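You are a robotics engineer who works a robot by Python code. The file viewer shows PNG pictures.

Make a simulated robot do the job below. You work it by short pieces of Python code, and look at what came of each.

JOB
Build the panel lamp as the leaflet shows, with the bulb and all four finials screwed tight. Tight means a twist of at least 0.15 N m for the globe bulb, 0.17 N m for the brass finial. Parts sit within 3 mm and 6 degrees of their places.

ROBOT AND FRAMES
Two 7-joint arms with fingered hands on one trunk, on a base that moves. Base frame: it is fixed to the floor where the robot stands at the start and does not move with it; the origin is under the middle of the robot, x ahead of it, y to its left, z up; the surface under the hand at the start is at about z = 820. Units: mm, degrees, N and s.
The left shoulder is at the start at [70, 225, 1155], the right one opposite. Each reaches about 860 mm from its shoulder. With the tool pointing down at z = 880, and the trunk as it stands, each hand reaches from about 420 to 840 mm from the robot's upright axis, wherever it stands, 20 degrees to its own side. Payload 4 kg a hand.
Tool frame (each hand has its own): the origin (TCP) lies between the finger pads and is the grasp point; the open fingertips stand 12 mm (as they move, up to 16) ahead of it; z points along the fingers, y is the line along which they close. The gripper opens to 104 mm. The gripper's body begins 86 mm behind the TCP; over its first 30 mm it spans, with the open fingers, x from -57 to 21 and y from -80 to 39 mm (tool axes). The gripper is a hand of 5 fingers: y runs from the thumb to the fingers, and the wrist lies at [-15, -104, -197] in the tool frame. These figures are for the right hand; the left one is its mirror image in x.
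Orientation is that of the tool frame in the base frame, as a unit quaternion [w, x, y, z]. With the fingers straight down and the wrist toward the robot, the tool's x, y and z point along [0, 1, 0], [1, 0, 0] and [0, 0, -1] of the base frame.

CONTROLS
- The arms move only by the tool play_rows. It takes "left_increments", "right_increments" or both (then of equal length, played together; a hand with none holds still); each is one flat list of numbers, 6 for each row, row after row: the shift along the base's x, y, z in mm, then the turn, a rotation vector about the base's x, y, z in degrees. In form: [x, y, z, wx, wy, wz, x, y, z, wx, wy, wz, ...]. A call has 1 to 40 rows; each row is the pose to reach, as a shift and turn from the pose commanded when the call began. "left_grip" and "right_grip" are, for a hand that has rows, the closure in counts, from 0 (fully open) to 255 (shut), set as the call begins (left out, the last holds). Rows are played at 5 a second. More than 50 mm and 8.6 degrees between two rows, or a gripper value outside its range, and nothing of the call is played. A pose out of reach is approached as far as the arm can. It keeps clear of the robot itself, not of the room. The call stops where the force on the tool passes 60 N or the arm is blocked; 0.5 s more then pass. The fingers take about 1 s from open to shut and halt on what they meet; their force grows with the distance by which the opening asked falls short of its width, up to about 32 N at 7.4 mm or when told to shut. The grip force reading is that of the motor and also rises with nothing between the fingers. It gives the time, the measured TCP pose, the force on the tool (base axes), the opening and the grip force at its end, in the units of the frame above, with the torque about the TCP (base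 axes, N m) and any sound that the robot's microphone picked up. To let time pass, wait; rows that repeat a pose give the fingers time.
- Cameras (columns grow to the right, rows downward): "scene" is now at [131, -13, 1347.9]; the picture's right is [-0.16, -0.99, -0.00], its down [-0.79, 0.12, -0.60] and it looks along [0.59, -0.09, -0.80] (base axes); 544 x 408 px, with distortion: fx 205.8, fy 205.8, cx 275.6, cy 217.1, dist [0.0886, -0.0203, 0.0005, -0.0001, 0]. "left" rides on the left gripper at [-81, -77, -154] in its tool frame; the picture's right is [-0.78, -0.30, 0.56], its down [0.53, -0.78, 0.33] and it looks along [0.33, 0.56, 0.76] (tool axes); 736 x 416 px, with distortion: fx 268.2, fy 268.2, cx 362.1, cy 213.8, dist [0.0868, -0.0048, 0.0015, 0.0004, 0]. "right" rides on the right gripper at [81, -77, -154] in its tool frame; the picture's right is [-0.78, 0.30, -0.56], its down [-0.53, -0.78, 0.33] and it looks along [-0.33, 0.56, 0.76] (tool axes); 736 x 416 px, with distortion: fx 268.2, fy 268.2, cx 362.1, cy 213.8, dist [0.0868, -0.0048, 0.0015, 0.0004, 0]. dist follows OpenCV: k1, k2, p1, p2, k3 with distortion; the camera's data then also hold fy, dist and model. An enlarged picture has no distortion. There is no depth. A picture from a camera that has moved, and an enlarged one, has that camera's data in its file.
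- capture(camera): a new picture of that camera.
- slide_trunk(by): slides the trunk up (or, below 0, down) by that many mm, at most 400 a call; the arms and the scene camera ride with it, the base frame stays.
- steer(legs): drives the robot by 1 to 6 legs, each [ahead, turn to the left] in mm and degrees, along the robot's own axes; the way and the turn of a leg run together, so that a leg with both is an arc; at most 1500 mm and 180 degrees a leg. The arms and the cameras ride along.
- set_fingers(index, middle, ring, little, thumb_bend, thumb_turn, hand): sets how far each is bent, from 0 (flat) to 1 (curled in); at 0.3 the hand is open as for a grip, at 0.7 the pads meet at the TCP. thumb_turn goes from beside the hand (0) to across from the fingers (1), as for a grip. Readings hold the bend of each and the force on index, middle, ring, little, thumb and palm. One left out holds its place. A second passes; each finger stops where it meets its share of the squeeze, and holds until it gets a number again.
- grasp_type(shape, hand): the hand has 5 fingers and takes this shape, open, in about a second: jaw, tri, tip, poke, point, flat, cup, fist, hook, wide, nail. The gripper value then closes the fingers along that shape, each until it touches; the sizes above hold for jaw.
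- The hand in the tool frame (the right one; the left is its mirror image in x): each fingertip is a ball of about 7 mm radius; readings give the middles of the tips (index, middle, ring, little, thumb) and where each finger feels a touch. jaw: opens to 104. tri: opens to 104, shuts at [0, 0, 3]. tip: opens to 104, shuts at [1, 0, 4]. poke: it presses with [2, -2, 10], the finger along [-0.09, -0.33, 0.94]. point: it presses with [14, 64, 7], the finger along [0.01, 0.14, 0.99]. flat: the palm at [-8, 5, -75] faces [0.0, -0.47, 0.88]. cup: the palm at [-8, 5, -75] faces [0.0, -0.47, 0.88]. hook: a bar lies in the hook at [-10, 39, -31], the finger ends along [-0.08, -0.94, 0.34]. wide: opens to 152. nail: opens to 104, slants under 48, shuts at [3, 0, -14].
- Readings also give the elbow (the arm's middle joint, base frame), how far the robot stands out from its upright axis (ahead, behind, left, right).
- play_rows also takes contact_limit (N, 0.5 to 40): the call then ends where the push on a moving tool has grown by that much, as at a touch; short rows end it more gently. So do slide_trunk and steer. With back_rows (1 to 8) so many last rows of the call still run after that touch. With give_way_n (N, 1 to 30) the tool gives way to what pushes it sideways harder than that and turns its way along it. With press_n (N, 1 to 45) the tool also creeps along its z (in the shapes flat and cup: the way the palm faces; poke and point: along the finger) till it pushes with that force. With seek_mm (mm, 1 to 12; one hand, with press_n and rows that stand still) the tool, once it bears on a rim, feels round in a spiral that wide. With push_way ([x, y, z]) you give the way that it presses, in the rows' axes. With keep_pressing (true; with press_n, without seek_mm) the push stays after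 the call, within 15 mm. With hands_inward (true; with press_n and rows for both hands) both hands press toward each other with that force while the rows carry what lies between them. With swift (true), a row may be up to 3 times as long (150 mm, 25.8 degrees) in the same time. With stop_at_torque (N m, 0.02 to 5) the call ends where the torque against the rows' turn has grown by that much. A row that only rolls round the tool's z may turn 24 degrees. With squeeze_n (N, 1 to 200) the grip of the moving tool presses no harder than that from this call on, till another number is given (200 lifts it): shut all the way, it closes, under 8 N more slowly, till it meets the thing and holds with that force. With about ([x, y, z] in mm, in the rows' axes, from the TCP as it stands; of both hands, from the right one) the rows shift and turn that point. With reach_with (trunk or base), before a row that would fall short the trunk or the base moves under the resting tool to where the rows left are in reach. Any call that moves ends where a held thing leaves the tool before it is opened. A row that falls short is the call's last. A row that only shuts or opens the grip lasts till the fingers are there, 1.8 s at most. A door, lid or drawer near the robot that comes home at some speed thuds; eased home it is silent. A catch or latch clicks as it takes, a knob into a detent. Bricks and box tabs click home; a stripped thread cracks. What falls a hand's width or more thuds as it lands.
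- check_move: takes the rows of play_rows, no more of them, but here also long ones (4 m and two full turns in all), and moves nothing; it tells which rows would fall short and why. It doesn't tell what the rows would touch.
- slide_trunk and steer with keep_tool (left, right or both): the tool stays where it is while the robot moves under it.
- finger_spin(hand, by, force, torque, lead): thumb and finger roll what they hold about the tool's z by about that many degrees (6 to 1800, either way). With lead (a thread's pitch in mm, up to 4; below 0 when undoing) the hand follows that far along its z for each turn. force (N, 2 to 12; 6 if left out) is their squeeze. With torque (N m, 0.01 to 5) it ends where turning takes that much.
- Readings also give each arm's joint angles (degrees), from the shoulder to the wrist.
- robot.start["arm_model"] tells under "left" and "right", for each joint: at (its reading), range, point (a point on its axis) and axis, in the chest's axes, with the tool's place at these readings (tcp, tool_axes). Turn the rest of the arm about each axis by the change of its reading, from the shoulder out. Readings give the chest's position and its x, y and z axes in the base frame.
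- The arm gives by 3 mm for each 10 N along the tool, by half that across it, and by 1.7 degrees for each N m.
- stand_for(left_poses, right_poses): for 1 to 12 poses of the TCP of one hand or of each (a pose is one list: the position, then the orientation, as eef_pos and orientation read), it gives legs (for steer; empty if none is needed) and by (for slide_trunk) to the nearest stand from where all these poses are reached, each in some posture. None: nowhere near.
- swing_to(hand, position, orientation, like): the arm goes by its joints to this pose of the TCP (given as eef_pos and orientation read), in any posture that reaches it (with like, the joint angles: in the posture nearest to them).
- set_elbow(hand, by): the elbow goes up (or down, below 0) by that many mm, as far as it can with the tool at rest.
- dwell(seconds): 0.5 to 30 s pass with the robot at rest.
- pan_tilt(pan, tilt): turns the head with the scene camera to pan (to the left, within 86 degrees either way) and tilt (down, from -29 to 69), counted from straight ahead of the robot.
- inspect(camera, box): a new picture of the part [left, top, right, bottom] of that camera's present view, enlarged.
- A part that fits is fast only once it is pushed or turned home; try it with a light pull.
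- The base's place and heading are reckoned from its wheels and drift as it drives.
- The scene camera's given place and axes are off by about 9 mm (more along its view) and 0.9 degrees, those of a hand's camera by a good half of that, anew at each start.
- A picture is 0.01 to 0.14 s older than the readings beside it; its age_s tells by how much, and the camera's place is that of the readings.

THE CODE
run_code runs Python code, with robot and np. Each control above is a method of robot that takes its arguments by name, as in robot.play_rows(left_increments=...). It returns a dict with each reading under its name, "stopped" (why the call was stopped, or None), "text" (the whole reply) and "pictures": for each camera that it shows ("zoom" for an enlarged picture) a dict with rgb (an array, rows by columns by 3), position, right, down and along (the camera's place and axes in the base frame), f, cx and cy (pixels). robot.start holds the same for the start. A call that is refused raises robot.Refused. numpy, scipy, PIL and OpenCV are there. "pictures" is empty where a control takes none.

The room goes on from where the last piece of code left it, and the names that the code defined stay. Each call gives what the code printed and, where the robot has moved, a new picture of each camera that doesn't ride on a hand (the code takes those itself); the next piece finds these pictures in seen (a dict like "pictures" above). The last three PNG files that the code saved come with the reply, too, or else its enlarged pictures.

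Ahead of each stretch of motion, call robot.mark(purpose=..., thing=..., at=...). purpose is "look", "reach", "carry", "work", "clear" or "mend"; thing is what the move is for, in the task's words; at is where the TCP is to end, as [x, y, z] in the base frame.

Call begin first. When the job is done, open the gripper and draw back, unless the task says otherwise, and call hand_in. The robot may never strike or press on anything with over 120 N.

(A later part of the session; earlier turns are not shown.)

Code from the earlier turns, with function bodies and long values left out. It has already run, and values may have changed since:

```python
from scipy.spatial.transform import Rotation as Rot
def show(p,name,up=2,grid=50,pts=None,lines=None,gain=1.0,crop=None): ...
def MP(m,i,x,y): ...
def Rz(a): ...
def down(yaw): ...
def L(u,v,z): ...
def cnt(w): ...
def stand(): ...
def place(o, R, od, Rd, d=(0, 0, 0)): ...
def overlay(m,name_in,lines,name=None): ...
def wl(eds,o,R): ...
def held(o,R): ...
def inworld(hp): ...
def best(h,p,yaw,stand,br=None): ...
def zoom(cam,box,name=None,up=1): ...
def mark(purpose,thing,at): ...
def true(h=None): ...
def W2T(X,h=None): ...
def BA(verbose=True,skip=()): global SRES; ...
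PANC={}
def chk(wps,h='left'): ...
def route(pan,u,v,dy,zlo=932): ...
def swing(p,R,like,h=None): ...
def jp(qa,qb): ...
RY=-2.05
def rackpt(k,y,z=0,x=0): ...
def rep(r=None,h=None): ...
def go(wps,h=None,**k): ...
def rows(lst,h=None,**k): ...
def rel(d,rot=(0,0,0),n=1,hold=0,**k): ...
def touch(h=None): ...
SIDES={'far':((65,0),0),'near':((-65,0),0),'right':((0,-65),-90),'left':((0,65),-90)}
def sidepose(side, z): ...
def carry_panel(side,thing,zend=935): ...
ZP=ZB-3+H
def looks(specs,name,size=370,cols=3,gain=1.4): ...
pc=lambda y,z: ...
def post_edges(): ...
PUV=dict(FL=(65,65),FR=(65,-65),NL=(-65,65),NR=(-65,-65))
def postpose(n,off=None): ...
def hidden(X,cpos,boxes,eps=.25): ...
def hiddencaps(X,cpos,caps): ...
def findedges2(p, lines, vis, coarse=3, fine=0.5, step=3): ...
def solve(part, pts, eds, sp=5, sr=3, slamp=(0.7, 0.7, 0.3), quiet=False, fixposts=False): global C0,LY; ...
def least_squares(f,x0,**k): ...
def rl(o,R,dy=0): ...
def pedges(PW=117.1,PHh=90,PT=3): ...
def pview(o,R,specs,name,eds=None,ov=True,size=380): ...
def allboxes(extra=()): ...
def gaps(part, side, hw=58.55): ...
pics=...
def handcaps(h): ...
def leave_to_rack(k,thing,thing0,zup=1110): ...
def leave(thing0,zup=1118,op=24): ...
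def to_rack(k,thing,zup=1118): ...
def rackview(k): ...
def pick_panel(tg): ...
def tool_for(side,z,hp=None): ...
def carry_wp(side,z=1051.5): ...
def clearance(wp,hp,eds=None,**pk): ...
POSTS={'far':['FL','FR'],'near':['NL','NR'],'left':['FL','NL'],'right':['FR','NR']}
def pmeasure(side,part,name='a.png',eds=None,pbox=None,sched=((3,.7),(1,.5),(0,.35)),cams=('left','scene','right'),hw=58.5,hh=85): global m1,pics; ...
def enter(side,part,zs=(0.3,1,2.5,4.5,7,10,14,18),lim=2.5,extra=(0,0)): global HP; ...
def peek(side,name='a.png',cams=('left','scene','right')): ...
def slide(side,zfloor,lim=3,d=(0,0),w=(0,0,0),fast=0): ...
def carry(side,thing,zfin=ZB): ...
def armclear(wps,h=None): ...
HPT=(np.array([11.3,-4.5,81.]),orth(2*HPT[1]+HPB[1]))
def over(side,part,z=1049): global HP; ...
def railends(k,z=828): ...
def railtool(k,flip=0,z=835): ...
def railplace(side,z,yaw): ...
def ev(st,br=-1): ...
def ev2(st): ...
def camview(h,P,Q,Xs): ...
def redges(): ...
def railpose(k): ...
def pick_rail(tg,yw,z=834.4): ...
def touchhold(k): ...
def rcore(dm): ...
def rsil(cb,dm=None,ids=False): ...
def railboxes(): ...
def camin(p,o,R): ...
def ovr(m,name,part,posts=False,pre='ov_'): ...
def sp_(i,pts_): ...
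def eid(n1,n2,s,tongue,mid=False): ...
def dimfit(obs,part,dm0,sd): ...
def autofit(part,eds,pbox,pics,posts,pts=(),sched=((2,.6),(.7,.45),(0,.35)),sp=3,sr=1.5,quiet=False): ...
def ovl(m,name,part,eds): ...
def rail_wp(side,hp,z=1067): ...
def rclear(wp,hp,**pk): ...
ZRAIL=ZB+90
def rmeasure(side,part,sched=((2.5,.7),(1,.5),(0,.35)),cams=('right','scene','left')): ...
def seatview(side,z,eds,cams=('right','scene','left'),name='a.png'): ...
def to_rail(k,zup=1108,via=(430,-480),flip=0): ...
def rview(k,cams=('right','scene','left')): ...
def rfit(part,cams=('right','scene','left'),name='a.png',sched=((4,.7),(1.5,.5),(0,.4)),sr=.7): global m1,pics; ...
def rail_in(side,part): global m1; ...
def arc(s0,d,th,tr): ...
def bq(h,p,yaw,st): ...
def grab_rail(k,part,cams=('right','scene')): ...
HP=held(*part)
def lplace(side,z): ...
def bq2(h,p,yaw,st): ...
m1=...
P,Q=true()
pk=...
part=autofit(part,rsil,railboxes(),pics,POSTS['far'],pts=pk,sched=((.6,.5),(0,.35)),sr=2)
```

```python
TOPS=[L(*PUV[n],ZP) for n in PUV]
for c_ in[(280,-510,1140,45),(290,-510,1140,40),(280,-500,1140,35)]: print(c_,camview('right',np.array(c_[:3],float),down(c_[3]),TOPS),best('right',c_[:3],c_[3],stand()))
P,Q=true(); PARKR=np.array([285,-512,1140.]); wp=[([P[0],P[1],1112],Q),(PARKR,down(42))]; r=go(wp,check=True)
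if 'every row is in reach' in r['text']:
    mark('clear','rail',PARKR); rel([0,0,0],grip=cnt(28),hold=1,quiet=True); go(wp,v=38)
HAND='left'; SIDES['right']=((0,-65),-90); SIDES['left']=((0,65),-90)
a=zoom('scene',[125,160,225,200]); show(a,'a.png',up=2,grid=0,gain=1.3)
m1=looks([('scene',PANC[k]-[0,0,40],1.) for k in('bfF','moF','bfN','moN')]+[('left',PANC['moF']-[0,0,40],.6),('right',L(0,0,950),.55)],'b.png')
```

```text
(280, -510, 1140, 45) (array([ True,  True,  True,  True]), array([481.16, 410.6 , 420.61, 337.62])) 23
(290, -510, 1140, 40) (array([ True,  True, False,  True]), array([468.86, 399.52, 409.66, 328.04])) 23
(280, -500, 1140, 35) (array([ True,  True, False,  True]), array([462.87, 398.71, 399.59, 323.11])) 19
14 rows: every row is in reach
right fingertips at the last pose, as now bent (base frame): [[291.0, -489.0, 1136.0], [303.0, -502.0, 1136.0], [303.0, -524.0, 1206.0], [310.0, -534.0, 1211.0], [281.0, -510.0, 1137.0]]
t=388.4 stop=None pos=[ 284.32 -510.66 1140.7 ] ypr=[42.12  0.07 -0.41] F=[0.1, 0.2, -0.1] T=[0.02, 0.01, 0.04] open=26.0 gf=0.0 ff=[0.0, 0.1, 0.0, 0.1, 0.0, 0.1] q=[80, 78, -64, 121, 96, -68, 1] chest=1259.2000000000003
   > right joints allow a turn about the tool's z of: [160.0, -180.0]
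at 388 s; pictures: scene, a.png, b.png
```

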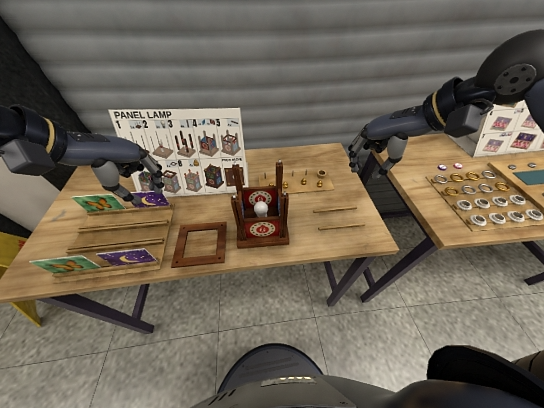

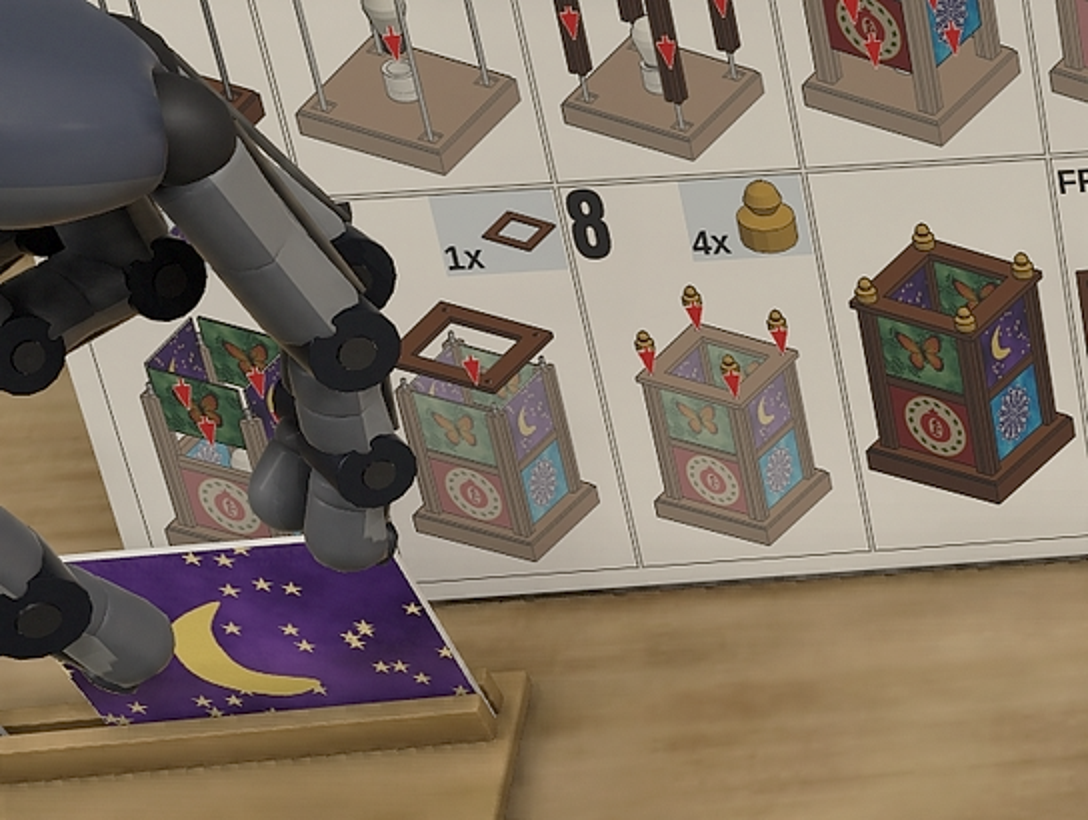

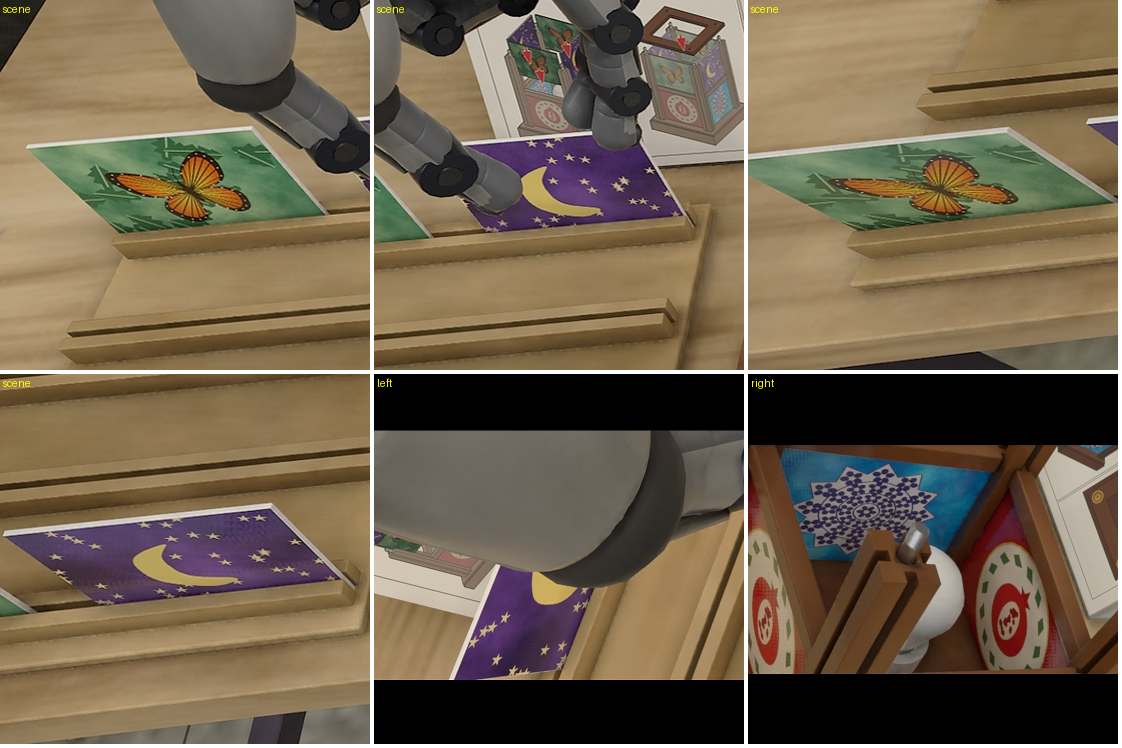

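```python
ZUP=ZRAIL+12
def rackview(k):
    e=[rackpt(k,s*58.5,0,-1.5) for s in(1,-1)]
    m=looks([('left',e[1],2),('scene',e[0],3),('scene',e[1],3)],'a.png')
    Ls=wl(pedges(),PANC[k]-[0,0,90],Rz(RY)); overlay(m,'a.png',[Ls]*3); return m
tg=rackpt('bfF',-12,-8,.5); wp=[(np.r_[tg[:2]-[20,25],1010],down(RY)),(tg+[0,0,40],down(RY))]; r=go(wp+[(tg,down(RY))],check=True)
if 'every row is in reach' in r['text']:
    mark('reach','butterfly upper panel',tg); go(wp,v=38,grip=cnt(24)); m1=rackview('bfF'); print(true()[0]-tg)
```

```text
14 rows: every row is in reach
left fingertips at the last pose, as now bent (base frame): [[555.0, 246.0, 905.0], [556.0, 262.0, 906.0], [529.0, 279.0, 965.0], [529.0, 291.0, 972.0], [516.0, 255.0, 907.0]]
t=391.6 stop=None pos=[538.92 243.62 949.9 ] ypr=[-1.9  -0.08 -0.08] F=[0.8, -0.2, 0.7] T=[-0.02, 0.0, 0.0] open=21.6 gf=0.0 ff=[0.1, 0.0, 0.0, 0.0, 0.1, 0.1] q=[71, 48, -73, 44, 85, -46, -9] chest=1257.7000000000003
   > left joints allow a turn about the tool's z of: [20.0, -80.0]
[ 0.34  0.39 39.78]
at 392 s; pictures: scene, a.png
```

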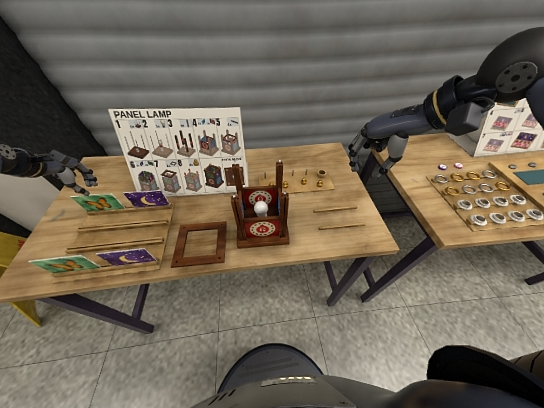

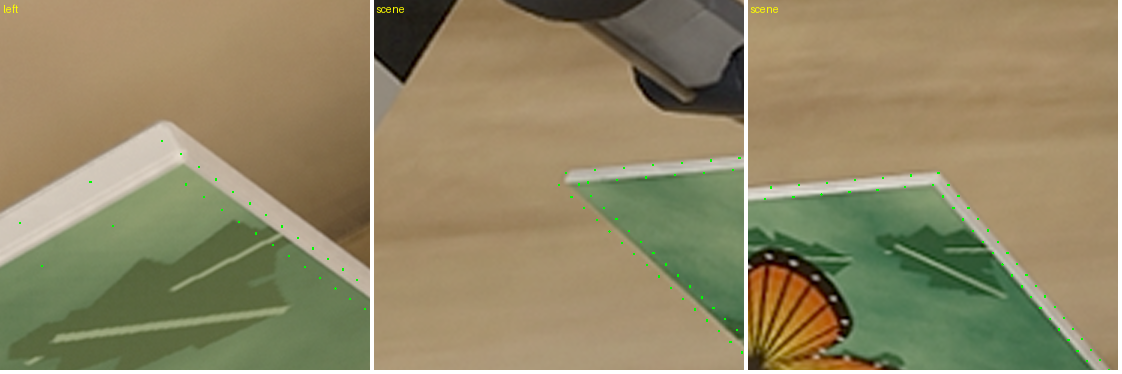

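```python
HPT=(np.array([12,-4.5,81.]),HPT[1])
def fetch(side,thing,tg):
    global part
    pick_panel(tg+[0.7,0,0])
    wp=carry_wp(side,1066); r=go(wp,check=True,blend=50); cl=clearance(wp,HPT,blend=50); print(min(cl[:-10]))
    if 'every row is in reach' in r['text'] and min(cl[:-10])>12:
        carry(side,thing,ZUP); part=pmeasure(side,inworld(HPT))
fetch('far','butterfly upper panel',tg)
```

```text
t=392.6 stop=None pos=[539.3  242.52 909.4 ] ypr=[-1.73 -0.24 -0.08] F=[0.1, -0.4, -0.7] T=[-0.01, 0.0, -0.02] open=21.6 gf=0.0 ff=[0.0, 0.0, 0.0, 0.1, 0.0, 0.0] q=[67, 45, -71, 40, 86, -43, -12] chest=1257.7000000000003
   > left joints allow a turn about the tool's z of: [10.0, -80.0]
t=394.5 stop=None pos=[539.5  242.12 909.  ] ypr=[-2.06 -0.16  0.17] F=[-0.2, 0.1, 0.6] T=[-0.02, -0.03, 0.02] open=0.0 gf=6.7 ff=[6.0, 1.2, 0.0, 0.0, 7.0, 0.0] q=[68, 45, -71, 39, 86, -43, -13] chest=1257.6000000000001
   > left joints allow a turn about the tool's z of: [10.0, -80.0]
['left_fingertips: [[-8.2, 4.0, 3.7], [9.1, 5.3, 3.6], [25.2, -7.4, -61.4], [36.3, -6.5, -68.7], [-0.2, -10.8, 2.9]]', 'left_touch: [[-7.6, -0.9, 5.3], [9.0, -1.2, 3.6], -, -, [0.1, -3.7, 3.2]]']
20 rows: every row is in reach
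left fingertips at the last pose, as now bent (base frame): [[465.0, -295.0, 1143.0], [467.0, -278.0, 1145.0], [454.0, -261.0, 1209.0], [455.0, -251.0, 1215.0], [451.0, -285.0, 1144.0]]
24
t=399.2 stop=None pos=[ 459.47 -296.48 1148.4 ] ypr=[-5.63  0.61 -2.23] F=[0.3, 0.5, -0.4] T=[-0.03, -0.01, 0.03] open=0.0 gf=6.9 ff=[2.6, 3.0, 0.0, 0.0, 5.7, 0.1] q=[95, 8, -82, 78, 57, -83, 65] chest=1257.3000000000002
   > left joints allow a turn about the tool's z of: [100.0, -70.0]
['left_fingertips: [[-7.9, 5.9, 3.3], [8.0, 6.1, 3.0], [24.5, -3.2, -65.8], [36.3, -5.7, -71.6], [0.0, -8.2, 2.6]]', 'left_touch: [[-8.1, 1.7, 3.1], [8.0, 0.3, 3.1], -, -, [0.1, -2.8, 3.7]]']
lamp [ 394.82 -280.49] -4.06 posts {'FL': [0.1, 0.0, -0.8], 'FR': [-0.1, -0.0, 1.3], 'NL': [0.0, -0.0, -0.0], 'NR': [-0.0, -0.0, 0.0]} 
 views [('left', [-0.75, 0.53, -0.56, -0.08, -0.03, -0.05]), ('right', [-0.09, 0.23, 0.6, 0.02, 0.03, 0.09]), ('scene', [0.04, -0.05, 0.14, -0.01, -0.01, -0.0])]
 edges {('left', 'part'): (168, 0.15), ('left', 'FL'): (107, 0.05), ('left', 'FR'): (168, 0.04), ('right', 'part'): (75, 0.15), ('right', 'FL'): (121, 0.09), ('right', 'FR'): (109, 0.1), ('scene', 'part'): (414, 0.34), ('scene', 'FL'): (105, 0.14), ('scene', 'FR'): (108, 0.18)}
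part in lamp [  64.69   -3.24 1065.88] rot [-1.78  0.01 -0.61]
FL across 0.32  room 4.21  height 18.29
FR across -0.74  room -2.27  height 21.94
hold [ 8.32 -4.12 80.52]
at 399 s; pictures: scene, a.png, ov_a.png
```

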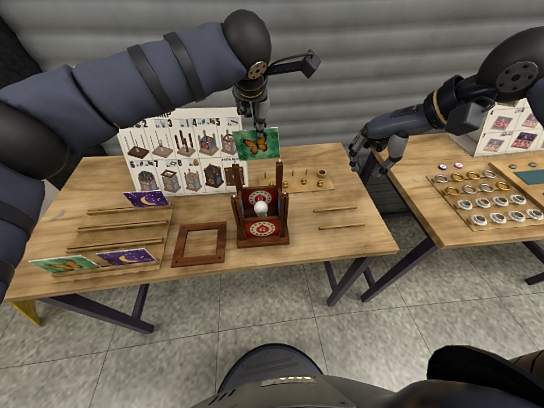

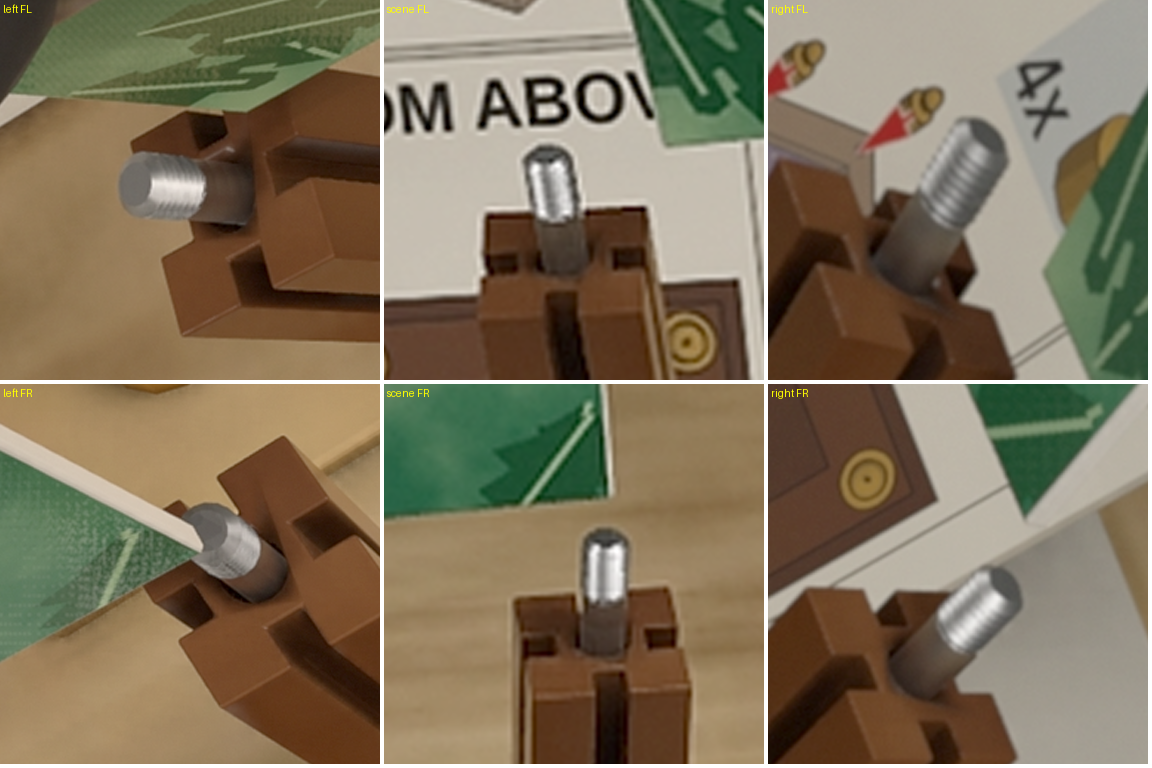

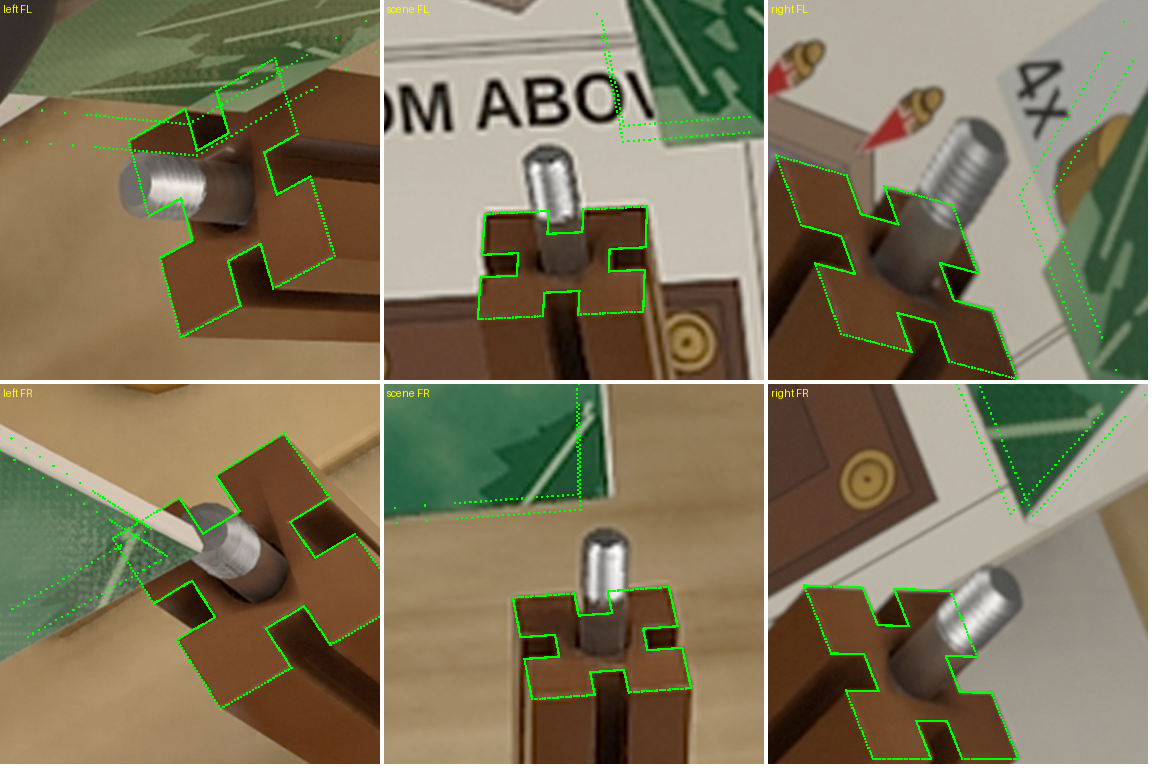

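```python
cL,cR=(-1.6,58.3,0),(-1.6,-58.3,0)
pk=[('part',cL,MP(m1,0,249,112)),('part',cL,MP(m1,1,665,146)),('part',cL,MP(m1,2,1043,272)),('part',cR,MP(m1,3,203,552)),('part',cR,MP(m1,4,608,496)),('part',cR,MP(m1,5,1027,517))]
g=solve(part,pk,[],sp=10,sr=3,slamp=(.05,.05,.02),quiet=True); rl(*g)
part=pmeasure('far',g,sched=((1.5,.6),(.7,.45),(0,.35))); print(np.degrees(Rot.from_matrix(down(0)@held(*part)[1]).as_rotvec()))
```

```text
part in lamp [  66.31   -7.01 1064.91] rot [-5.06 -0.01 -3.01]
lamp [ 395.6  -280.43] -4.0 posts {'FL': [0.1, 0.1, -0.8], 'FR': [-0.1, -0.1, 1.5], 'NL': [0.0, -0.0, -0.0], 'NR': [-0.0, -0.0, 0.0]} 
 views [('left', [-0.14, 0.85, -0.22, -0.21, -0.11, -0.04]), ('right', [-0.16, -0.01, 1.14, -0.03, -0.06, 0.09]), ('scene', [0.02, -0.06, 0.62, -0.01, -0.02, -0.0])]
 edges {('left', 'part'): (258, 0.1), ('left', 'FL'): (149, 0.07), ('left', 'FR'): (156, 0.06), ('right', 'part'): (173, 0.1), ('right', 'FL'): (121, 0.13), ('right', 'FR'): (116, 0.13), ('scene', 'part'): (658, 0.12), ('scene', 'FL'): (104, 0.15), ('scene', 'FR'): (123, 0.21)}
part in lamp [  64.99   -6.82 1065.67] rot [-5.02 -0.   -3.06]
FL across 3.08  room 8.11  height 14.79
FR across -2.93  room -5.54  height 25.03
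hold [ 4.75 -3.68 81.02]
[-5.8   2.3  -1.35]
at 399 s; pictures: a.png, ov_a.png
```

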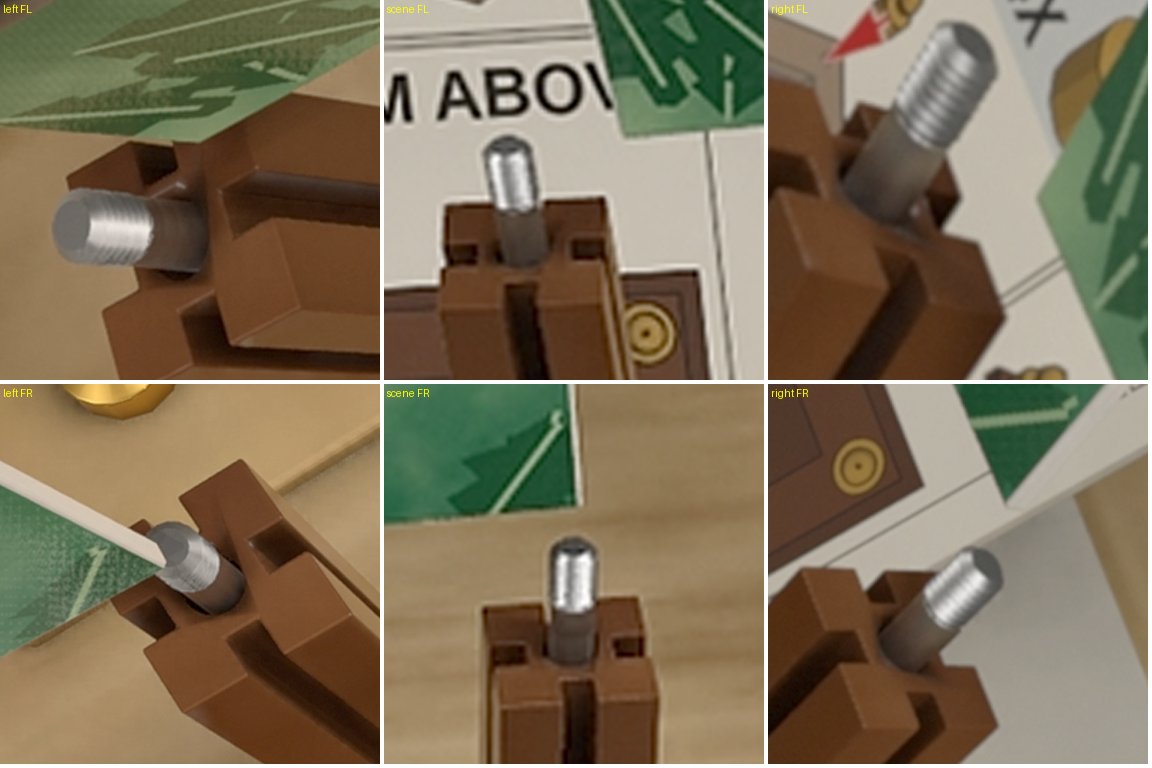

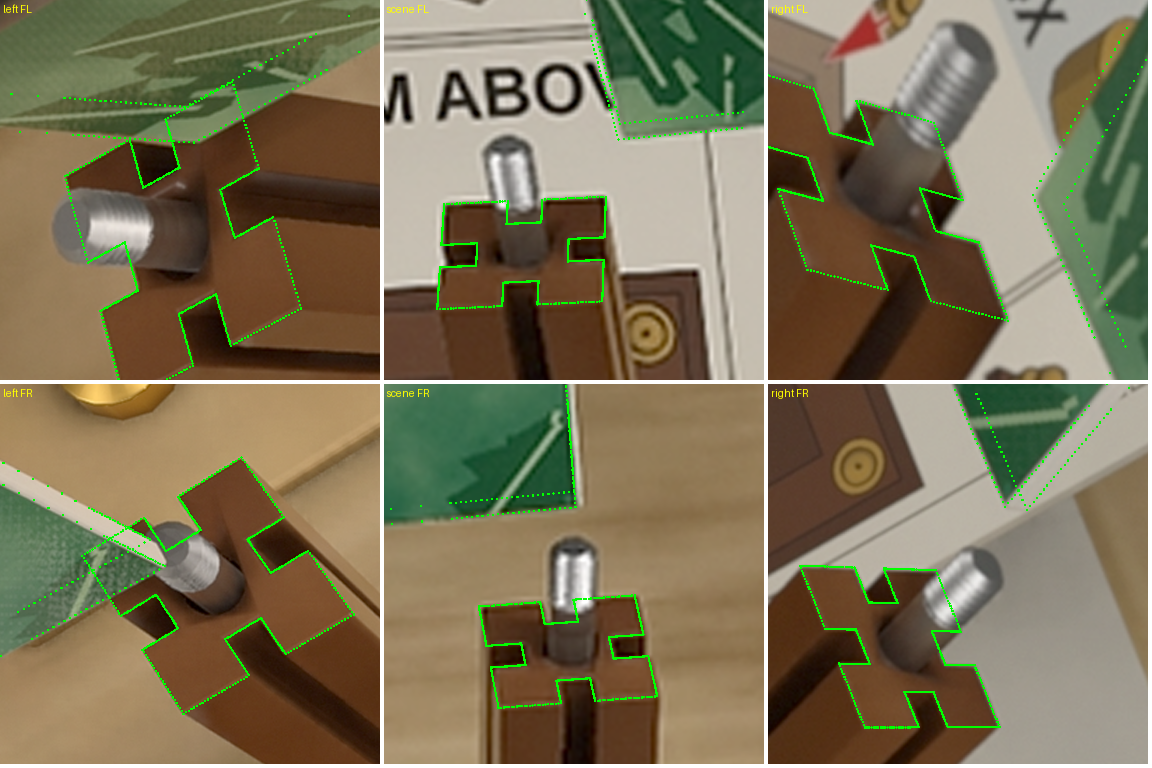

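```python
def over(side,part,z=1049,dz=4):
    global HP
    HP=held(*part); z0=part[0][2]; a=place(*part,*sidepose(side,z0-dz)); b=place(*part,*sidepose(side,z)); go([a,b],v=12,w=3,hold=1,blend=3)
over('far',part,dz=0); part=pmeasure('far',inworld(HP),sched=((2,.6),(.7,.45),(0,.35)))
```

```text
t=400.6 stop=None pos=[ 458.75 -298.77 1128.9 ] ypr=[-3.03  5.68 -2.37] F=[-0.3, -0.2, -0.6] T=[0.01, 0.0, -0.01] open=0.0 gf=6.7 ff=[2.5, 2.8, 0.1, 0.0, 5.5, 0.0] q=[95, 5, -85, 76, 55, -86, 66] chest=1257.3000000000002
   > left joints allow a turn about the tool's z of: [100.0, -60.0]
lamp [ 395.59 -280.43] -4.02 posts {'FL': [0.0, 0.1, -0.9], 'FR': [-0.1, -0.1, 1.4], 'NL': [0.0, -0.0, -0.0], 'NR': [-0.0, -0.0, 0.0]} 
 views [('left', [1.21, 0.84, 0.22, -0.12, -0.07, -0.04]), ('right', [-0.62, -0.36, 1.42, -0.03, -0.07, 0.08]), ('scene', [-0.02, -0.04, 0.59, -0.01, -0.02, -0.0])]
 edges {('left', 'part'): (252, 0.11), ('left', 'FL'): (86, 0.07), ('left', 'FR'): (190, 0.06), ('right', 'part'): (282, 0.12), ('right', 'FL'): (188, 0.1), ('right', 'FR'): (112, 0.13), ('scene', 'part'): (540, 0.15), ('scene', 'FL'): (155, 0.19), ('scene', 'FR'): (143, 0.17)}
part in lamp [  63.05   -0.68 1049.04] rot [0.7  0.95 0.36]
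FL across -2.27  room 1.71  height 4.00
FR across -1.39  room 0.35  height 2.56
hold [ 5.62 -4.8  81.47]
at 401 s; pictures: scene, a.png, ov_a.png
```

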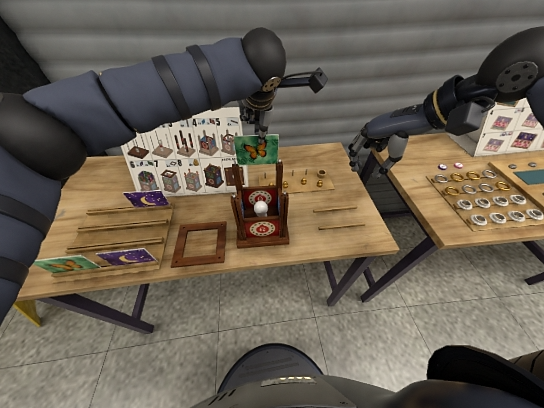

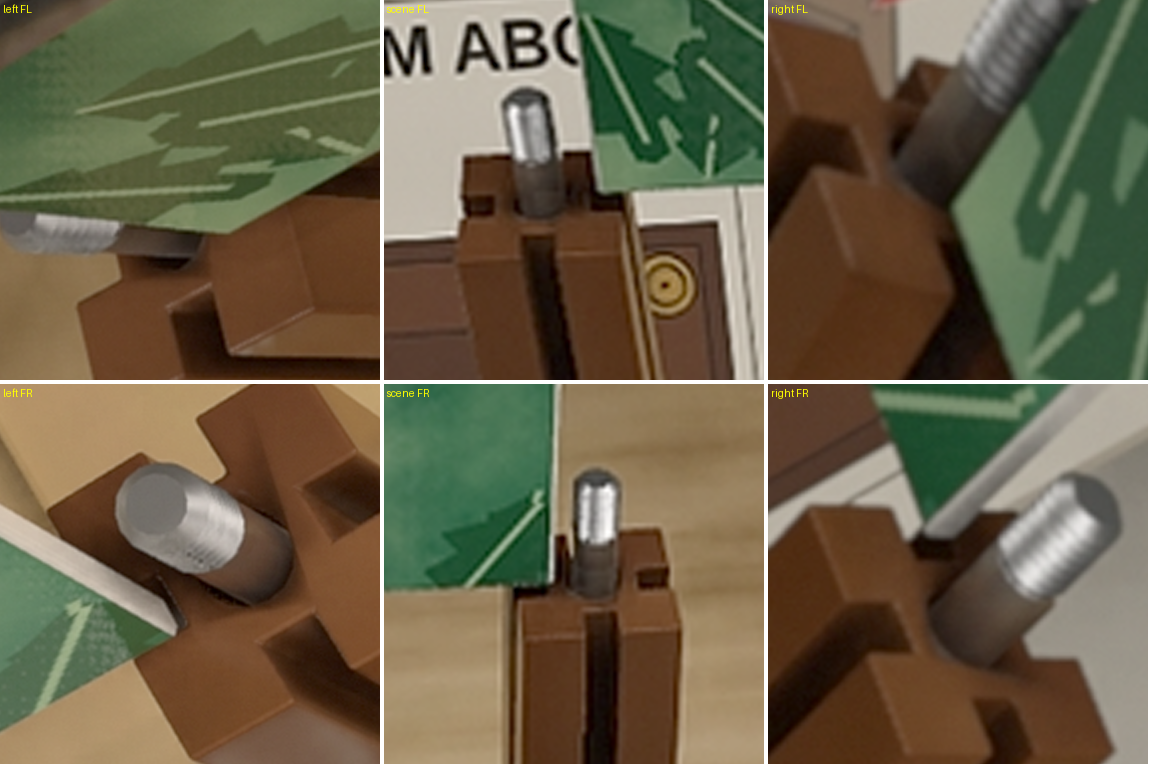

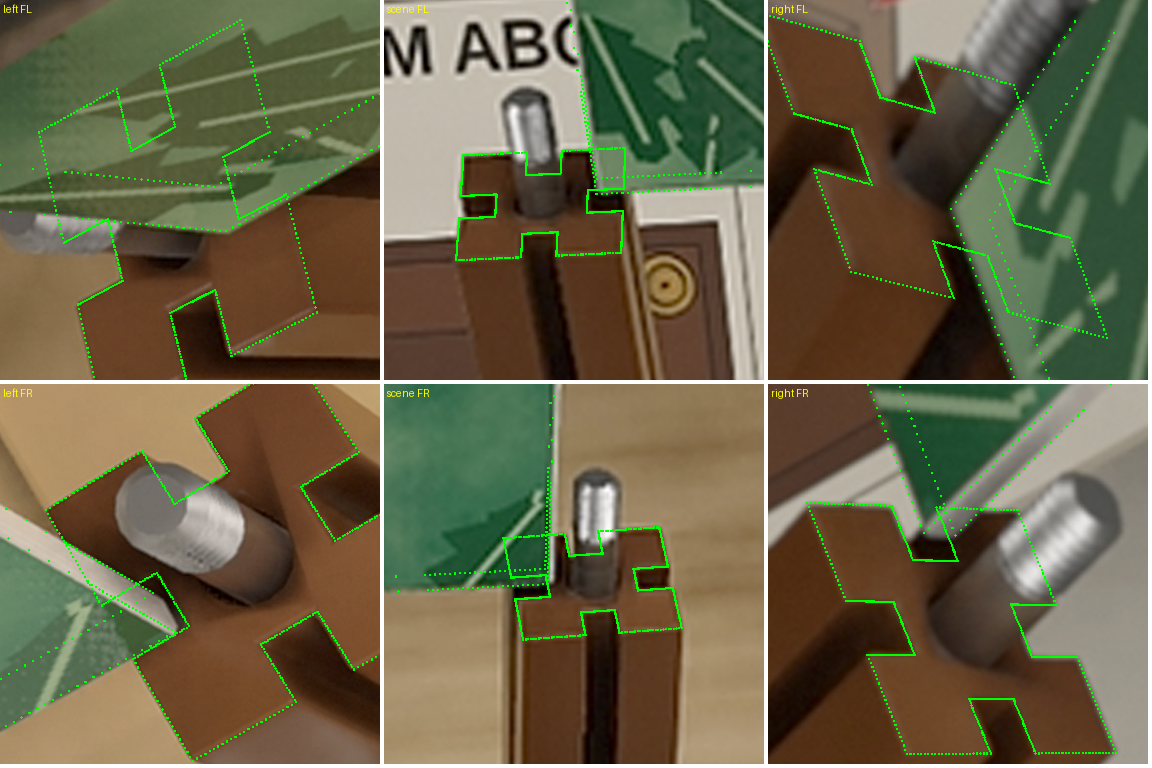

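```python
HP=held(*part); go([place(*part,*sidepose('far',1048.3))],v=3,w=1,n=2,hold=1); part=pmeasure('far',inworld(HP),sched=((2,.6),(.7,.45),(0,.35)))
```

```text
t=401.3 stop=None pos=[ 460.66 -297.19 1130.1 ] ypr=[-3.03  4.91 -3.72] F=[-0.5, -0.5, 0.1] T=[0.01, 0.0, 0.02] open=0.0 gf=7.3 ff=[2.5, 2.8, 0.0, 0.1, 5.3, 0.0] q=[95, 5, -85, 77, 54, -86, 67] chest=1257.3000000000002
   > left joints allow a turn about the tool's z of: [110.0, -60.0]
lamp [ 395.83 -280.36] -3.97 posts {'FL': [0.1, 0.2, -0.7], 'FR': [-0.1, -0.2, 1.4], 'NL': [0.0, -0.0, -0.0], 'NR': [-0.0, -0.0, 0.0]} 
 views [('left', [0.47, 0.15, 0.82, -0.14, -0.07, -0.01]), ('right', [-0.98, -1.52, 0.26, -0.01, -0.04, 0.01]), ('scene', [0.04, 0.08, 0.68, -0.01, -0.02, 0.0])]
 edges {('left', 'part'): (256, 0.11), ('left', 'FL'): (108, 0.07), ('left', 'FR'): (191, 0.06), ('right', 'part'): (308, 0.12), ('right', 'FL'): (197, 0.11), ('right', 'FR'): (113, 0.11), ('scene', 'part'): (536, 0.14), ('scene', 'FL'): (158, 0.17), ('scene', 'FR'): (145, 0.15)}
part in lamp [  66.31    0.56 1048.66] rot [ 0.14 -0.24  0.3 ]
FL across 0.98  room 0.52  height 3.04
FR across 1.84  room 1.63  height 2.76
hold [ 5.6  -4.72 81.5 ]
at 401 s; pictures: scene, a.png, ov_a.png
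```

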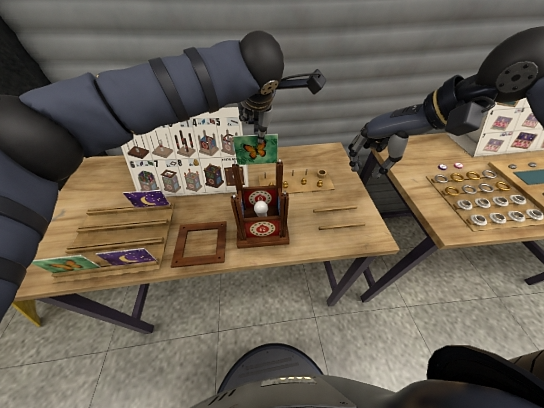

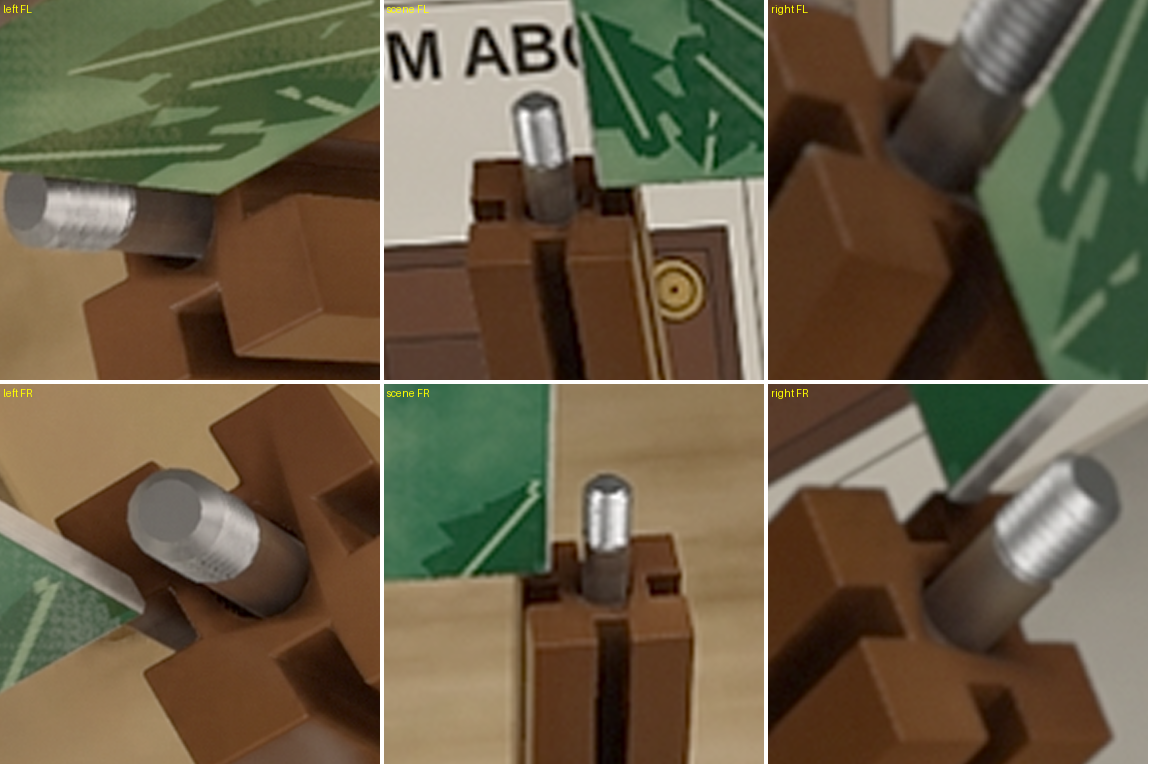

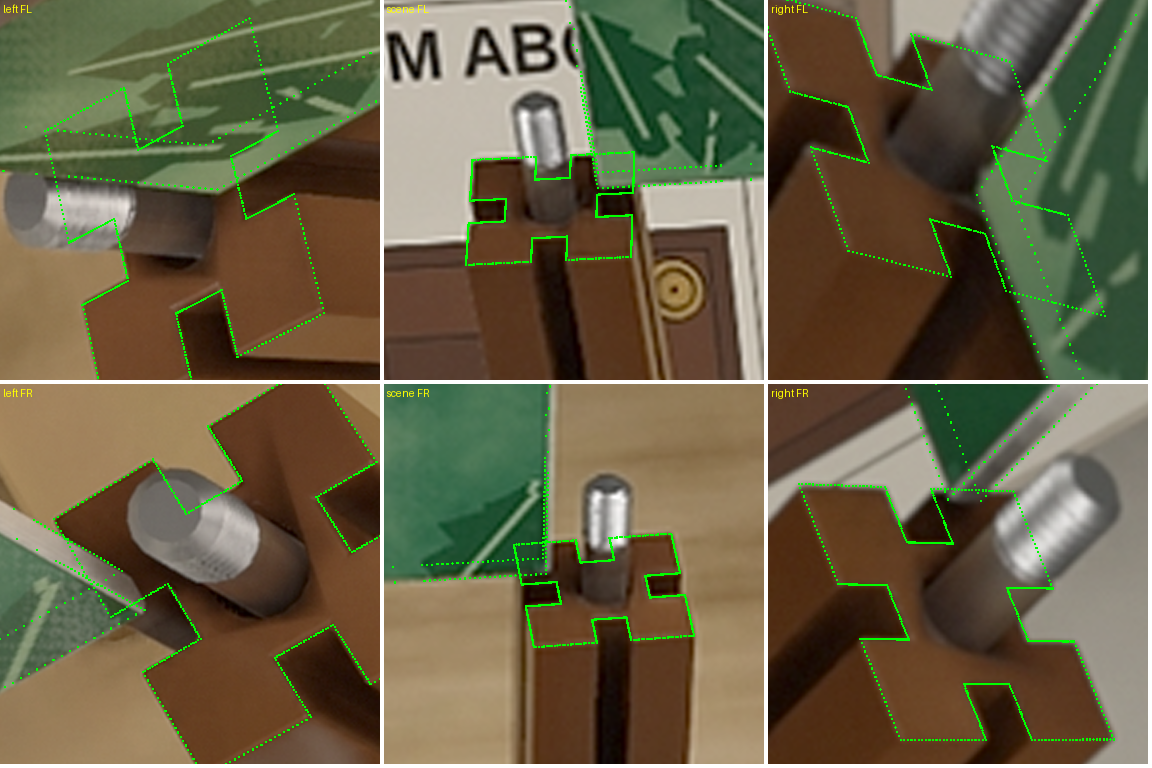

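```python
def panel_in(side,part,extra=(0,0)):
    global m1
    r=enter(side,part,extra=extra,lim=2.2); touch(); m1=peek(side,'b.png')
    if not r['stopped'] and abs(r['left_contact_force'][2])<1.5:
        r=slide(side,ZUP); o,R=sidepose(side,ZUP)
        m1=looks([(c,o+R@[0,s*55,90],2.5) for s in(1,-1) for c in('left','scene','right')],'a.png',cols=3)
panel_in('far',part,extra=(.2,0))
```

```text
FL across 0.98  room 0.52  height 3.04
FR across 1.84  room 1.63  height 2.76
shift [-1.34 -0.46 -0.  ] yaw -0.42
t=403.2 stop=None pos=[ 458.48 -295.57 1110.6 ] ypr=[-3.52  4.89 -3.74] F=[0.3, -0.9, -0.2] T=[-0.02, 0.02, 0.0] open=0.0 gf=6.8 ff=[2.6, 2.7, 0.0, 0.0, 5.4, 0.1] q=[93, 6, -87, 78, 53, -84, 68] chest=1258.6000000000001
   > left joints allow a turn about the tool's z of: [110.0, -60.0]
part in lamp [  63.8     1.46 1029.65] rot [ 0.24 -0.2  -0.2 ]
['left_fingertips: [[-9.1, 6.0, 4.0], [8.0, 6.1, 3.0], [24.5, -3.2, -65.8], [36.3, -5.7, -71.6], [0.0, -8.2, 2.6]]', 'left_touch: [[-8.8, 0.5, 4.2], [7.2, 0.7, 2.4], -, -, [0.0, -2.3, 2.6]]']
t=407.1 stop=None pos=[ 458.67 -296.37 1035.4 ] ypr=[-3.6   4.89 -3.91] F=[0.0, -0.8, 2.6] T=[-0.02, 0.03, -0.01] open=2.0 gf=7.3 ff=[3.2, 2.9, 0.1, 0.1, 6.2, 0.1] q=[87, 6, -92, 78, 48, -79, 73] chest=1255.3000000000002
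   > left joints allow a turn about the tool's z of: [110.0, -60.0]
part in lamp [ 64.73   1.15 953.88] rot [ 0.23 -0.34 -0.21]
at 407 s; pictures: scene, b.png, a.png
```

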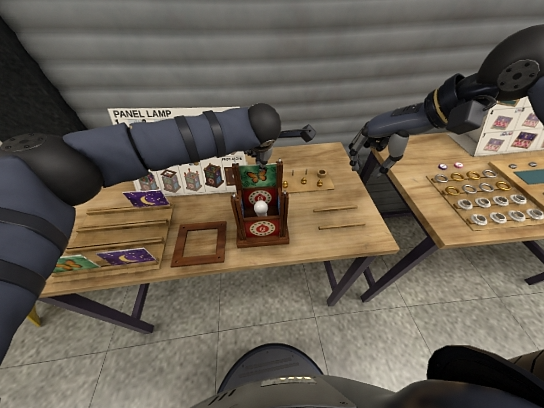

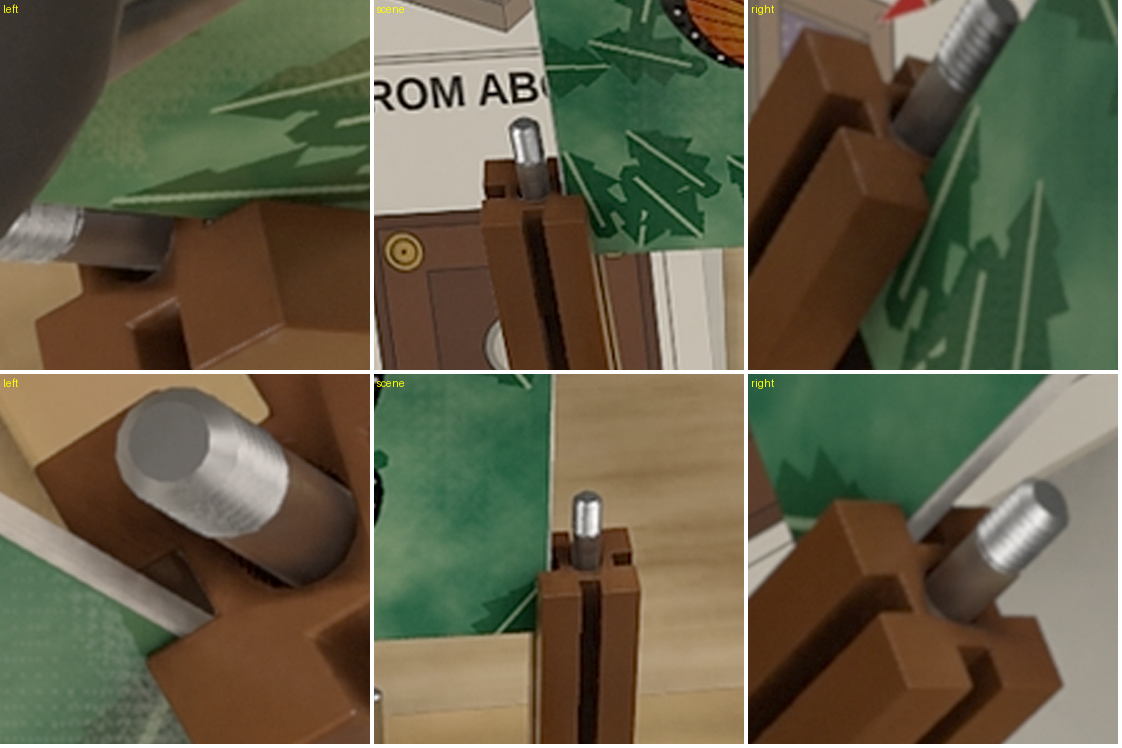

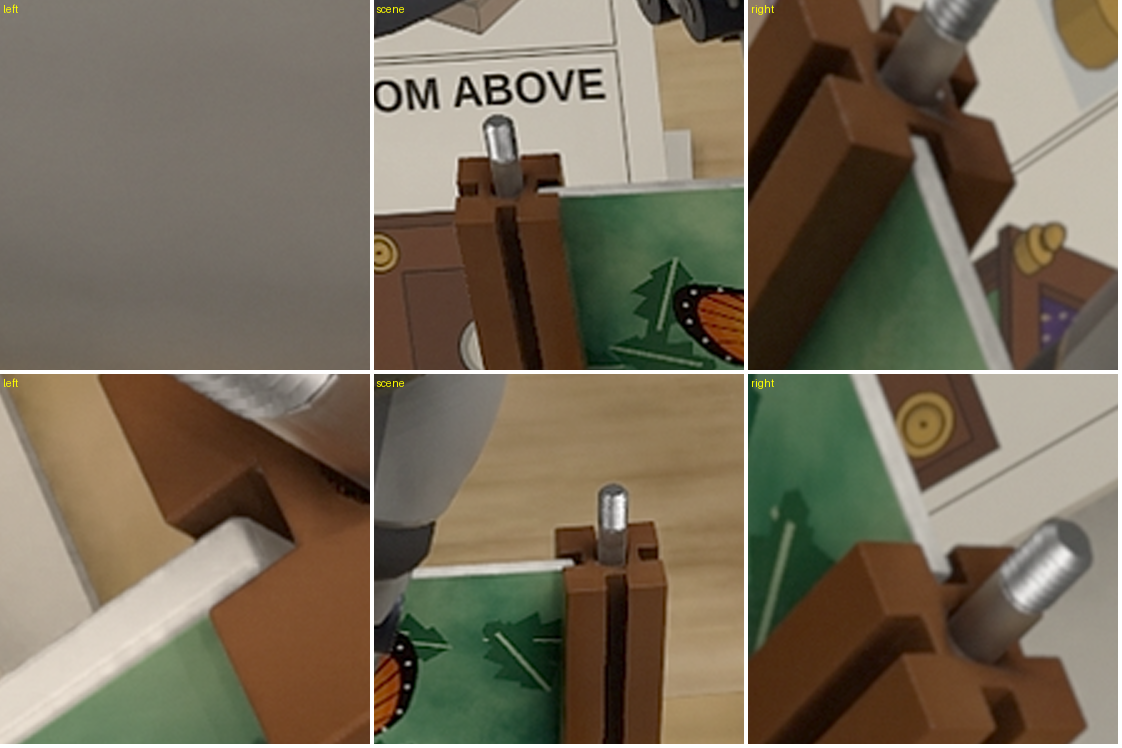

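```python
leave('butterfly upper panel',zup=1105); tg=to_rack('moF','moon upper panel',zup=1105); m1=rackview('moF'); print(true()[0]-tg)
```

```text
16 rows: every row is in reach
left fingertips at the last pose, as now bent (base frame): [[550.0, 97.0, 945.0], [550.0, 114.0, 945.0], [526.0, 131.0, 1005.0], [523.0, 142.0, 1011.0], [511.0, 107.0, 946.0]]
t=412.7 stop=None pos=[533.95  93.77 949.7 ] ypr=[-2.38  0.    0.  ] F=[0.5, -0.3, -0.4] T=[0.0, 0.0, -0.03] open=25.6 gf=0.2 ff=[0.0, 0.0, 0.0, 0.0, 0.0, 0.1] q=[74, 47, -83, 68, 66, -48, 27] chest=1258.3000000000002
   > left joints allow a turn about the tool's z of: [60.0, -100.0]
[ 0.52  0.61 39.63]
at 413 s; pictures: scene, a.png
```

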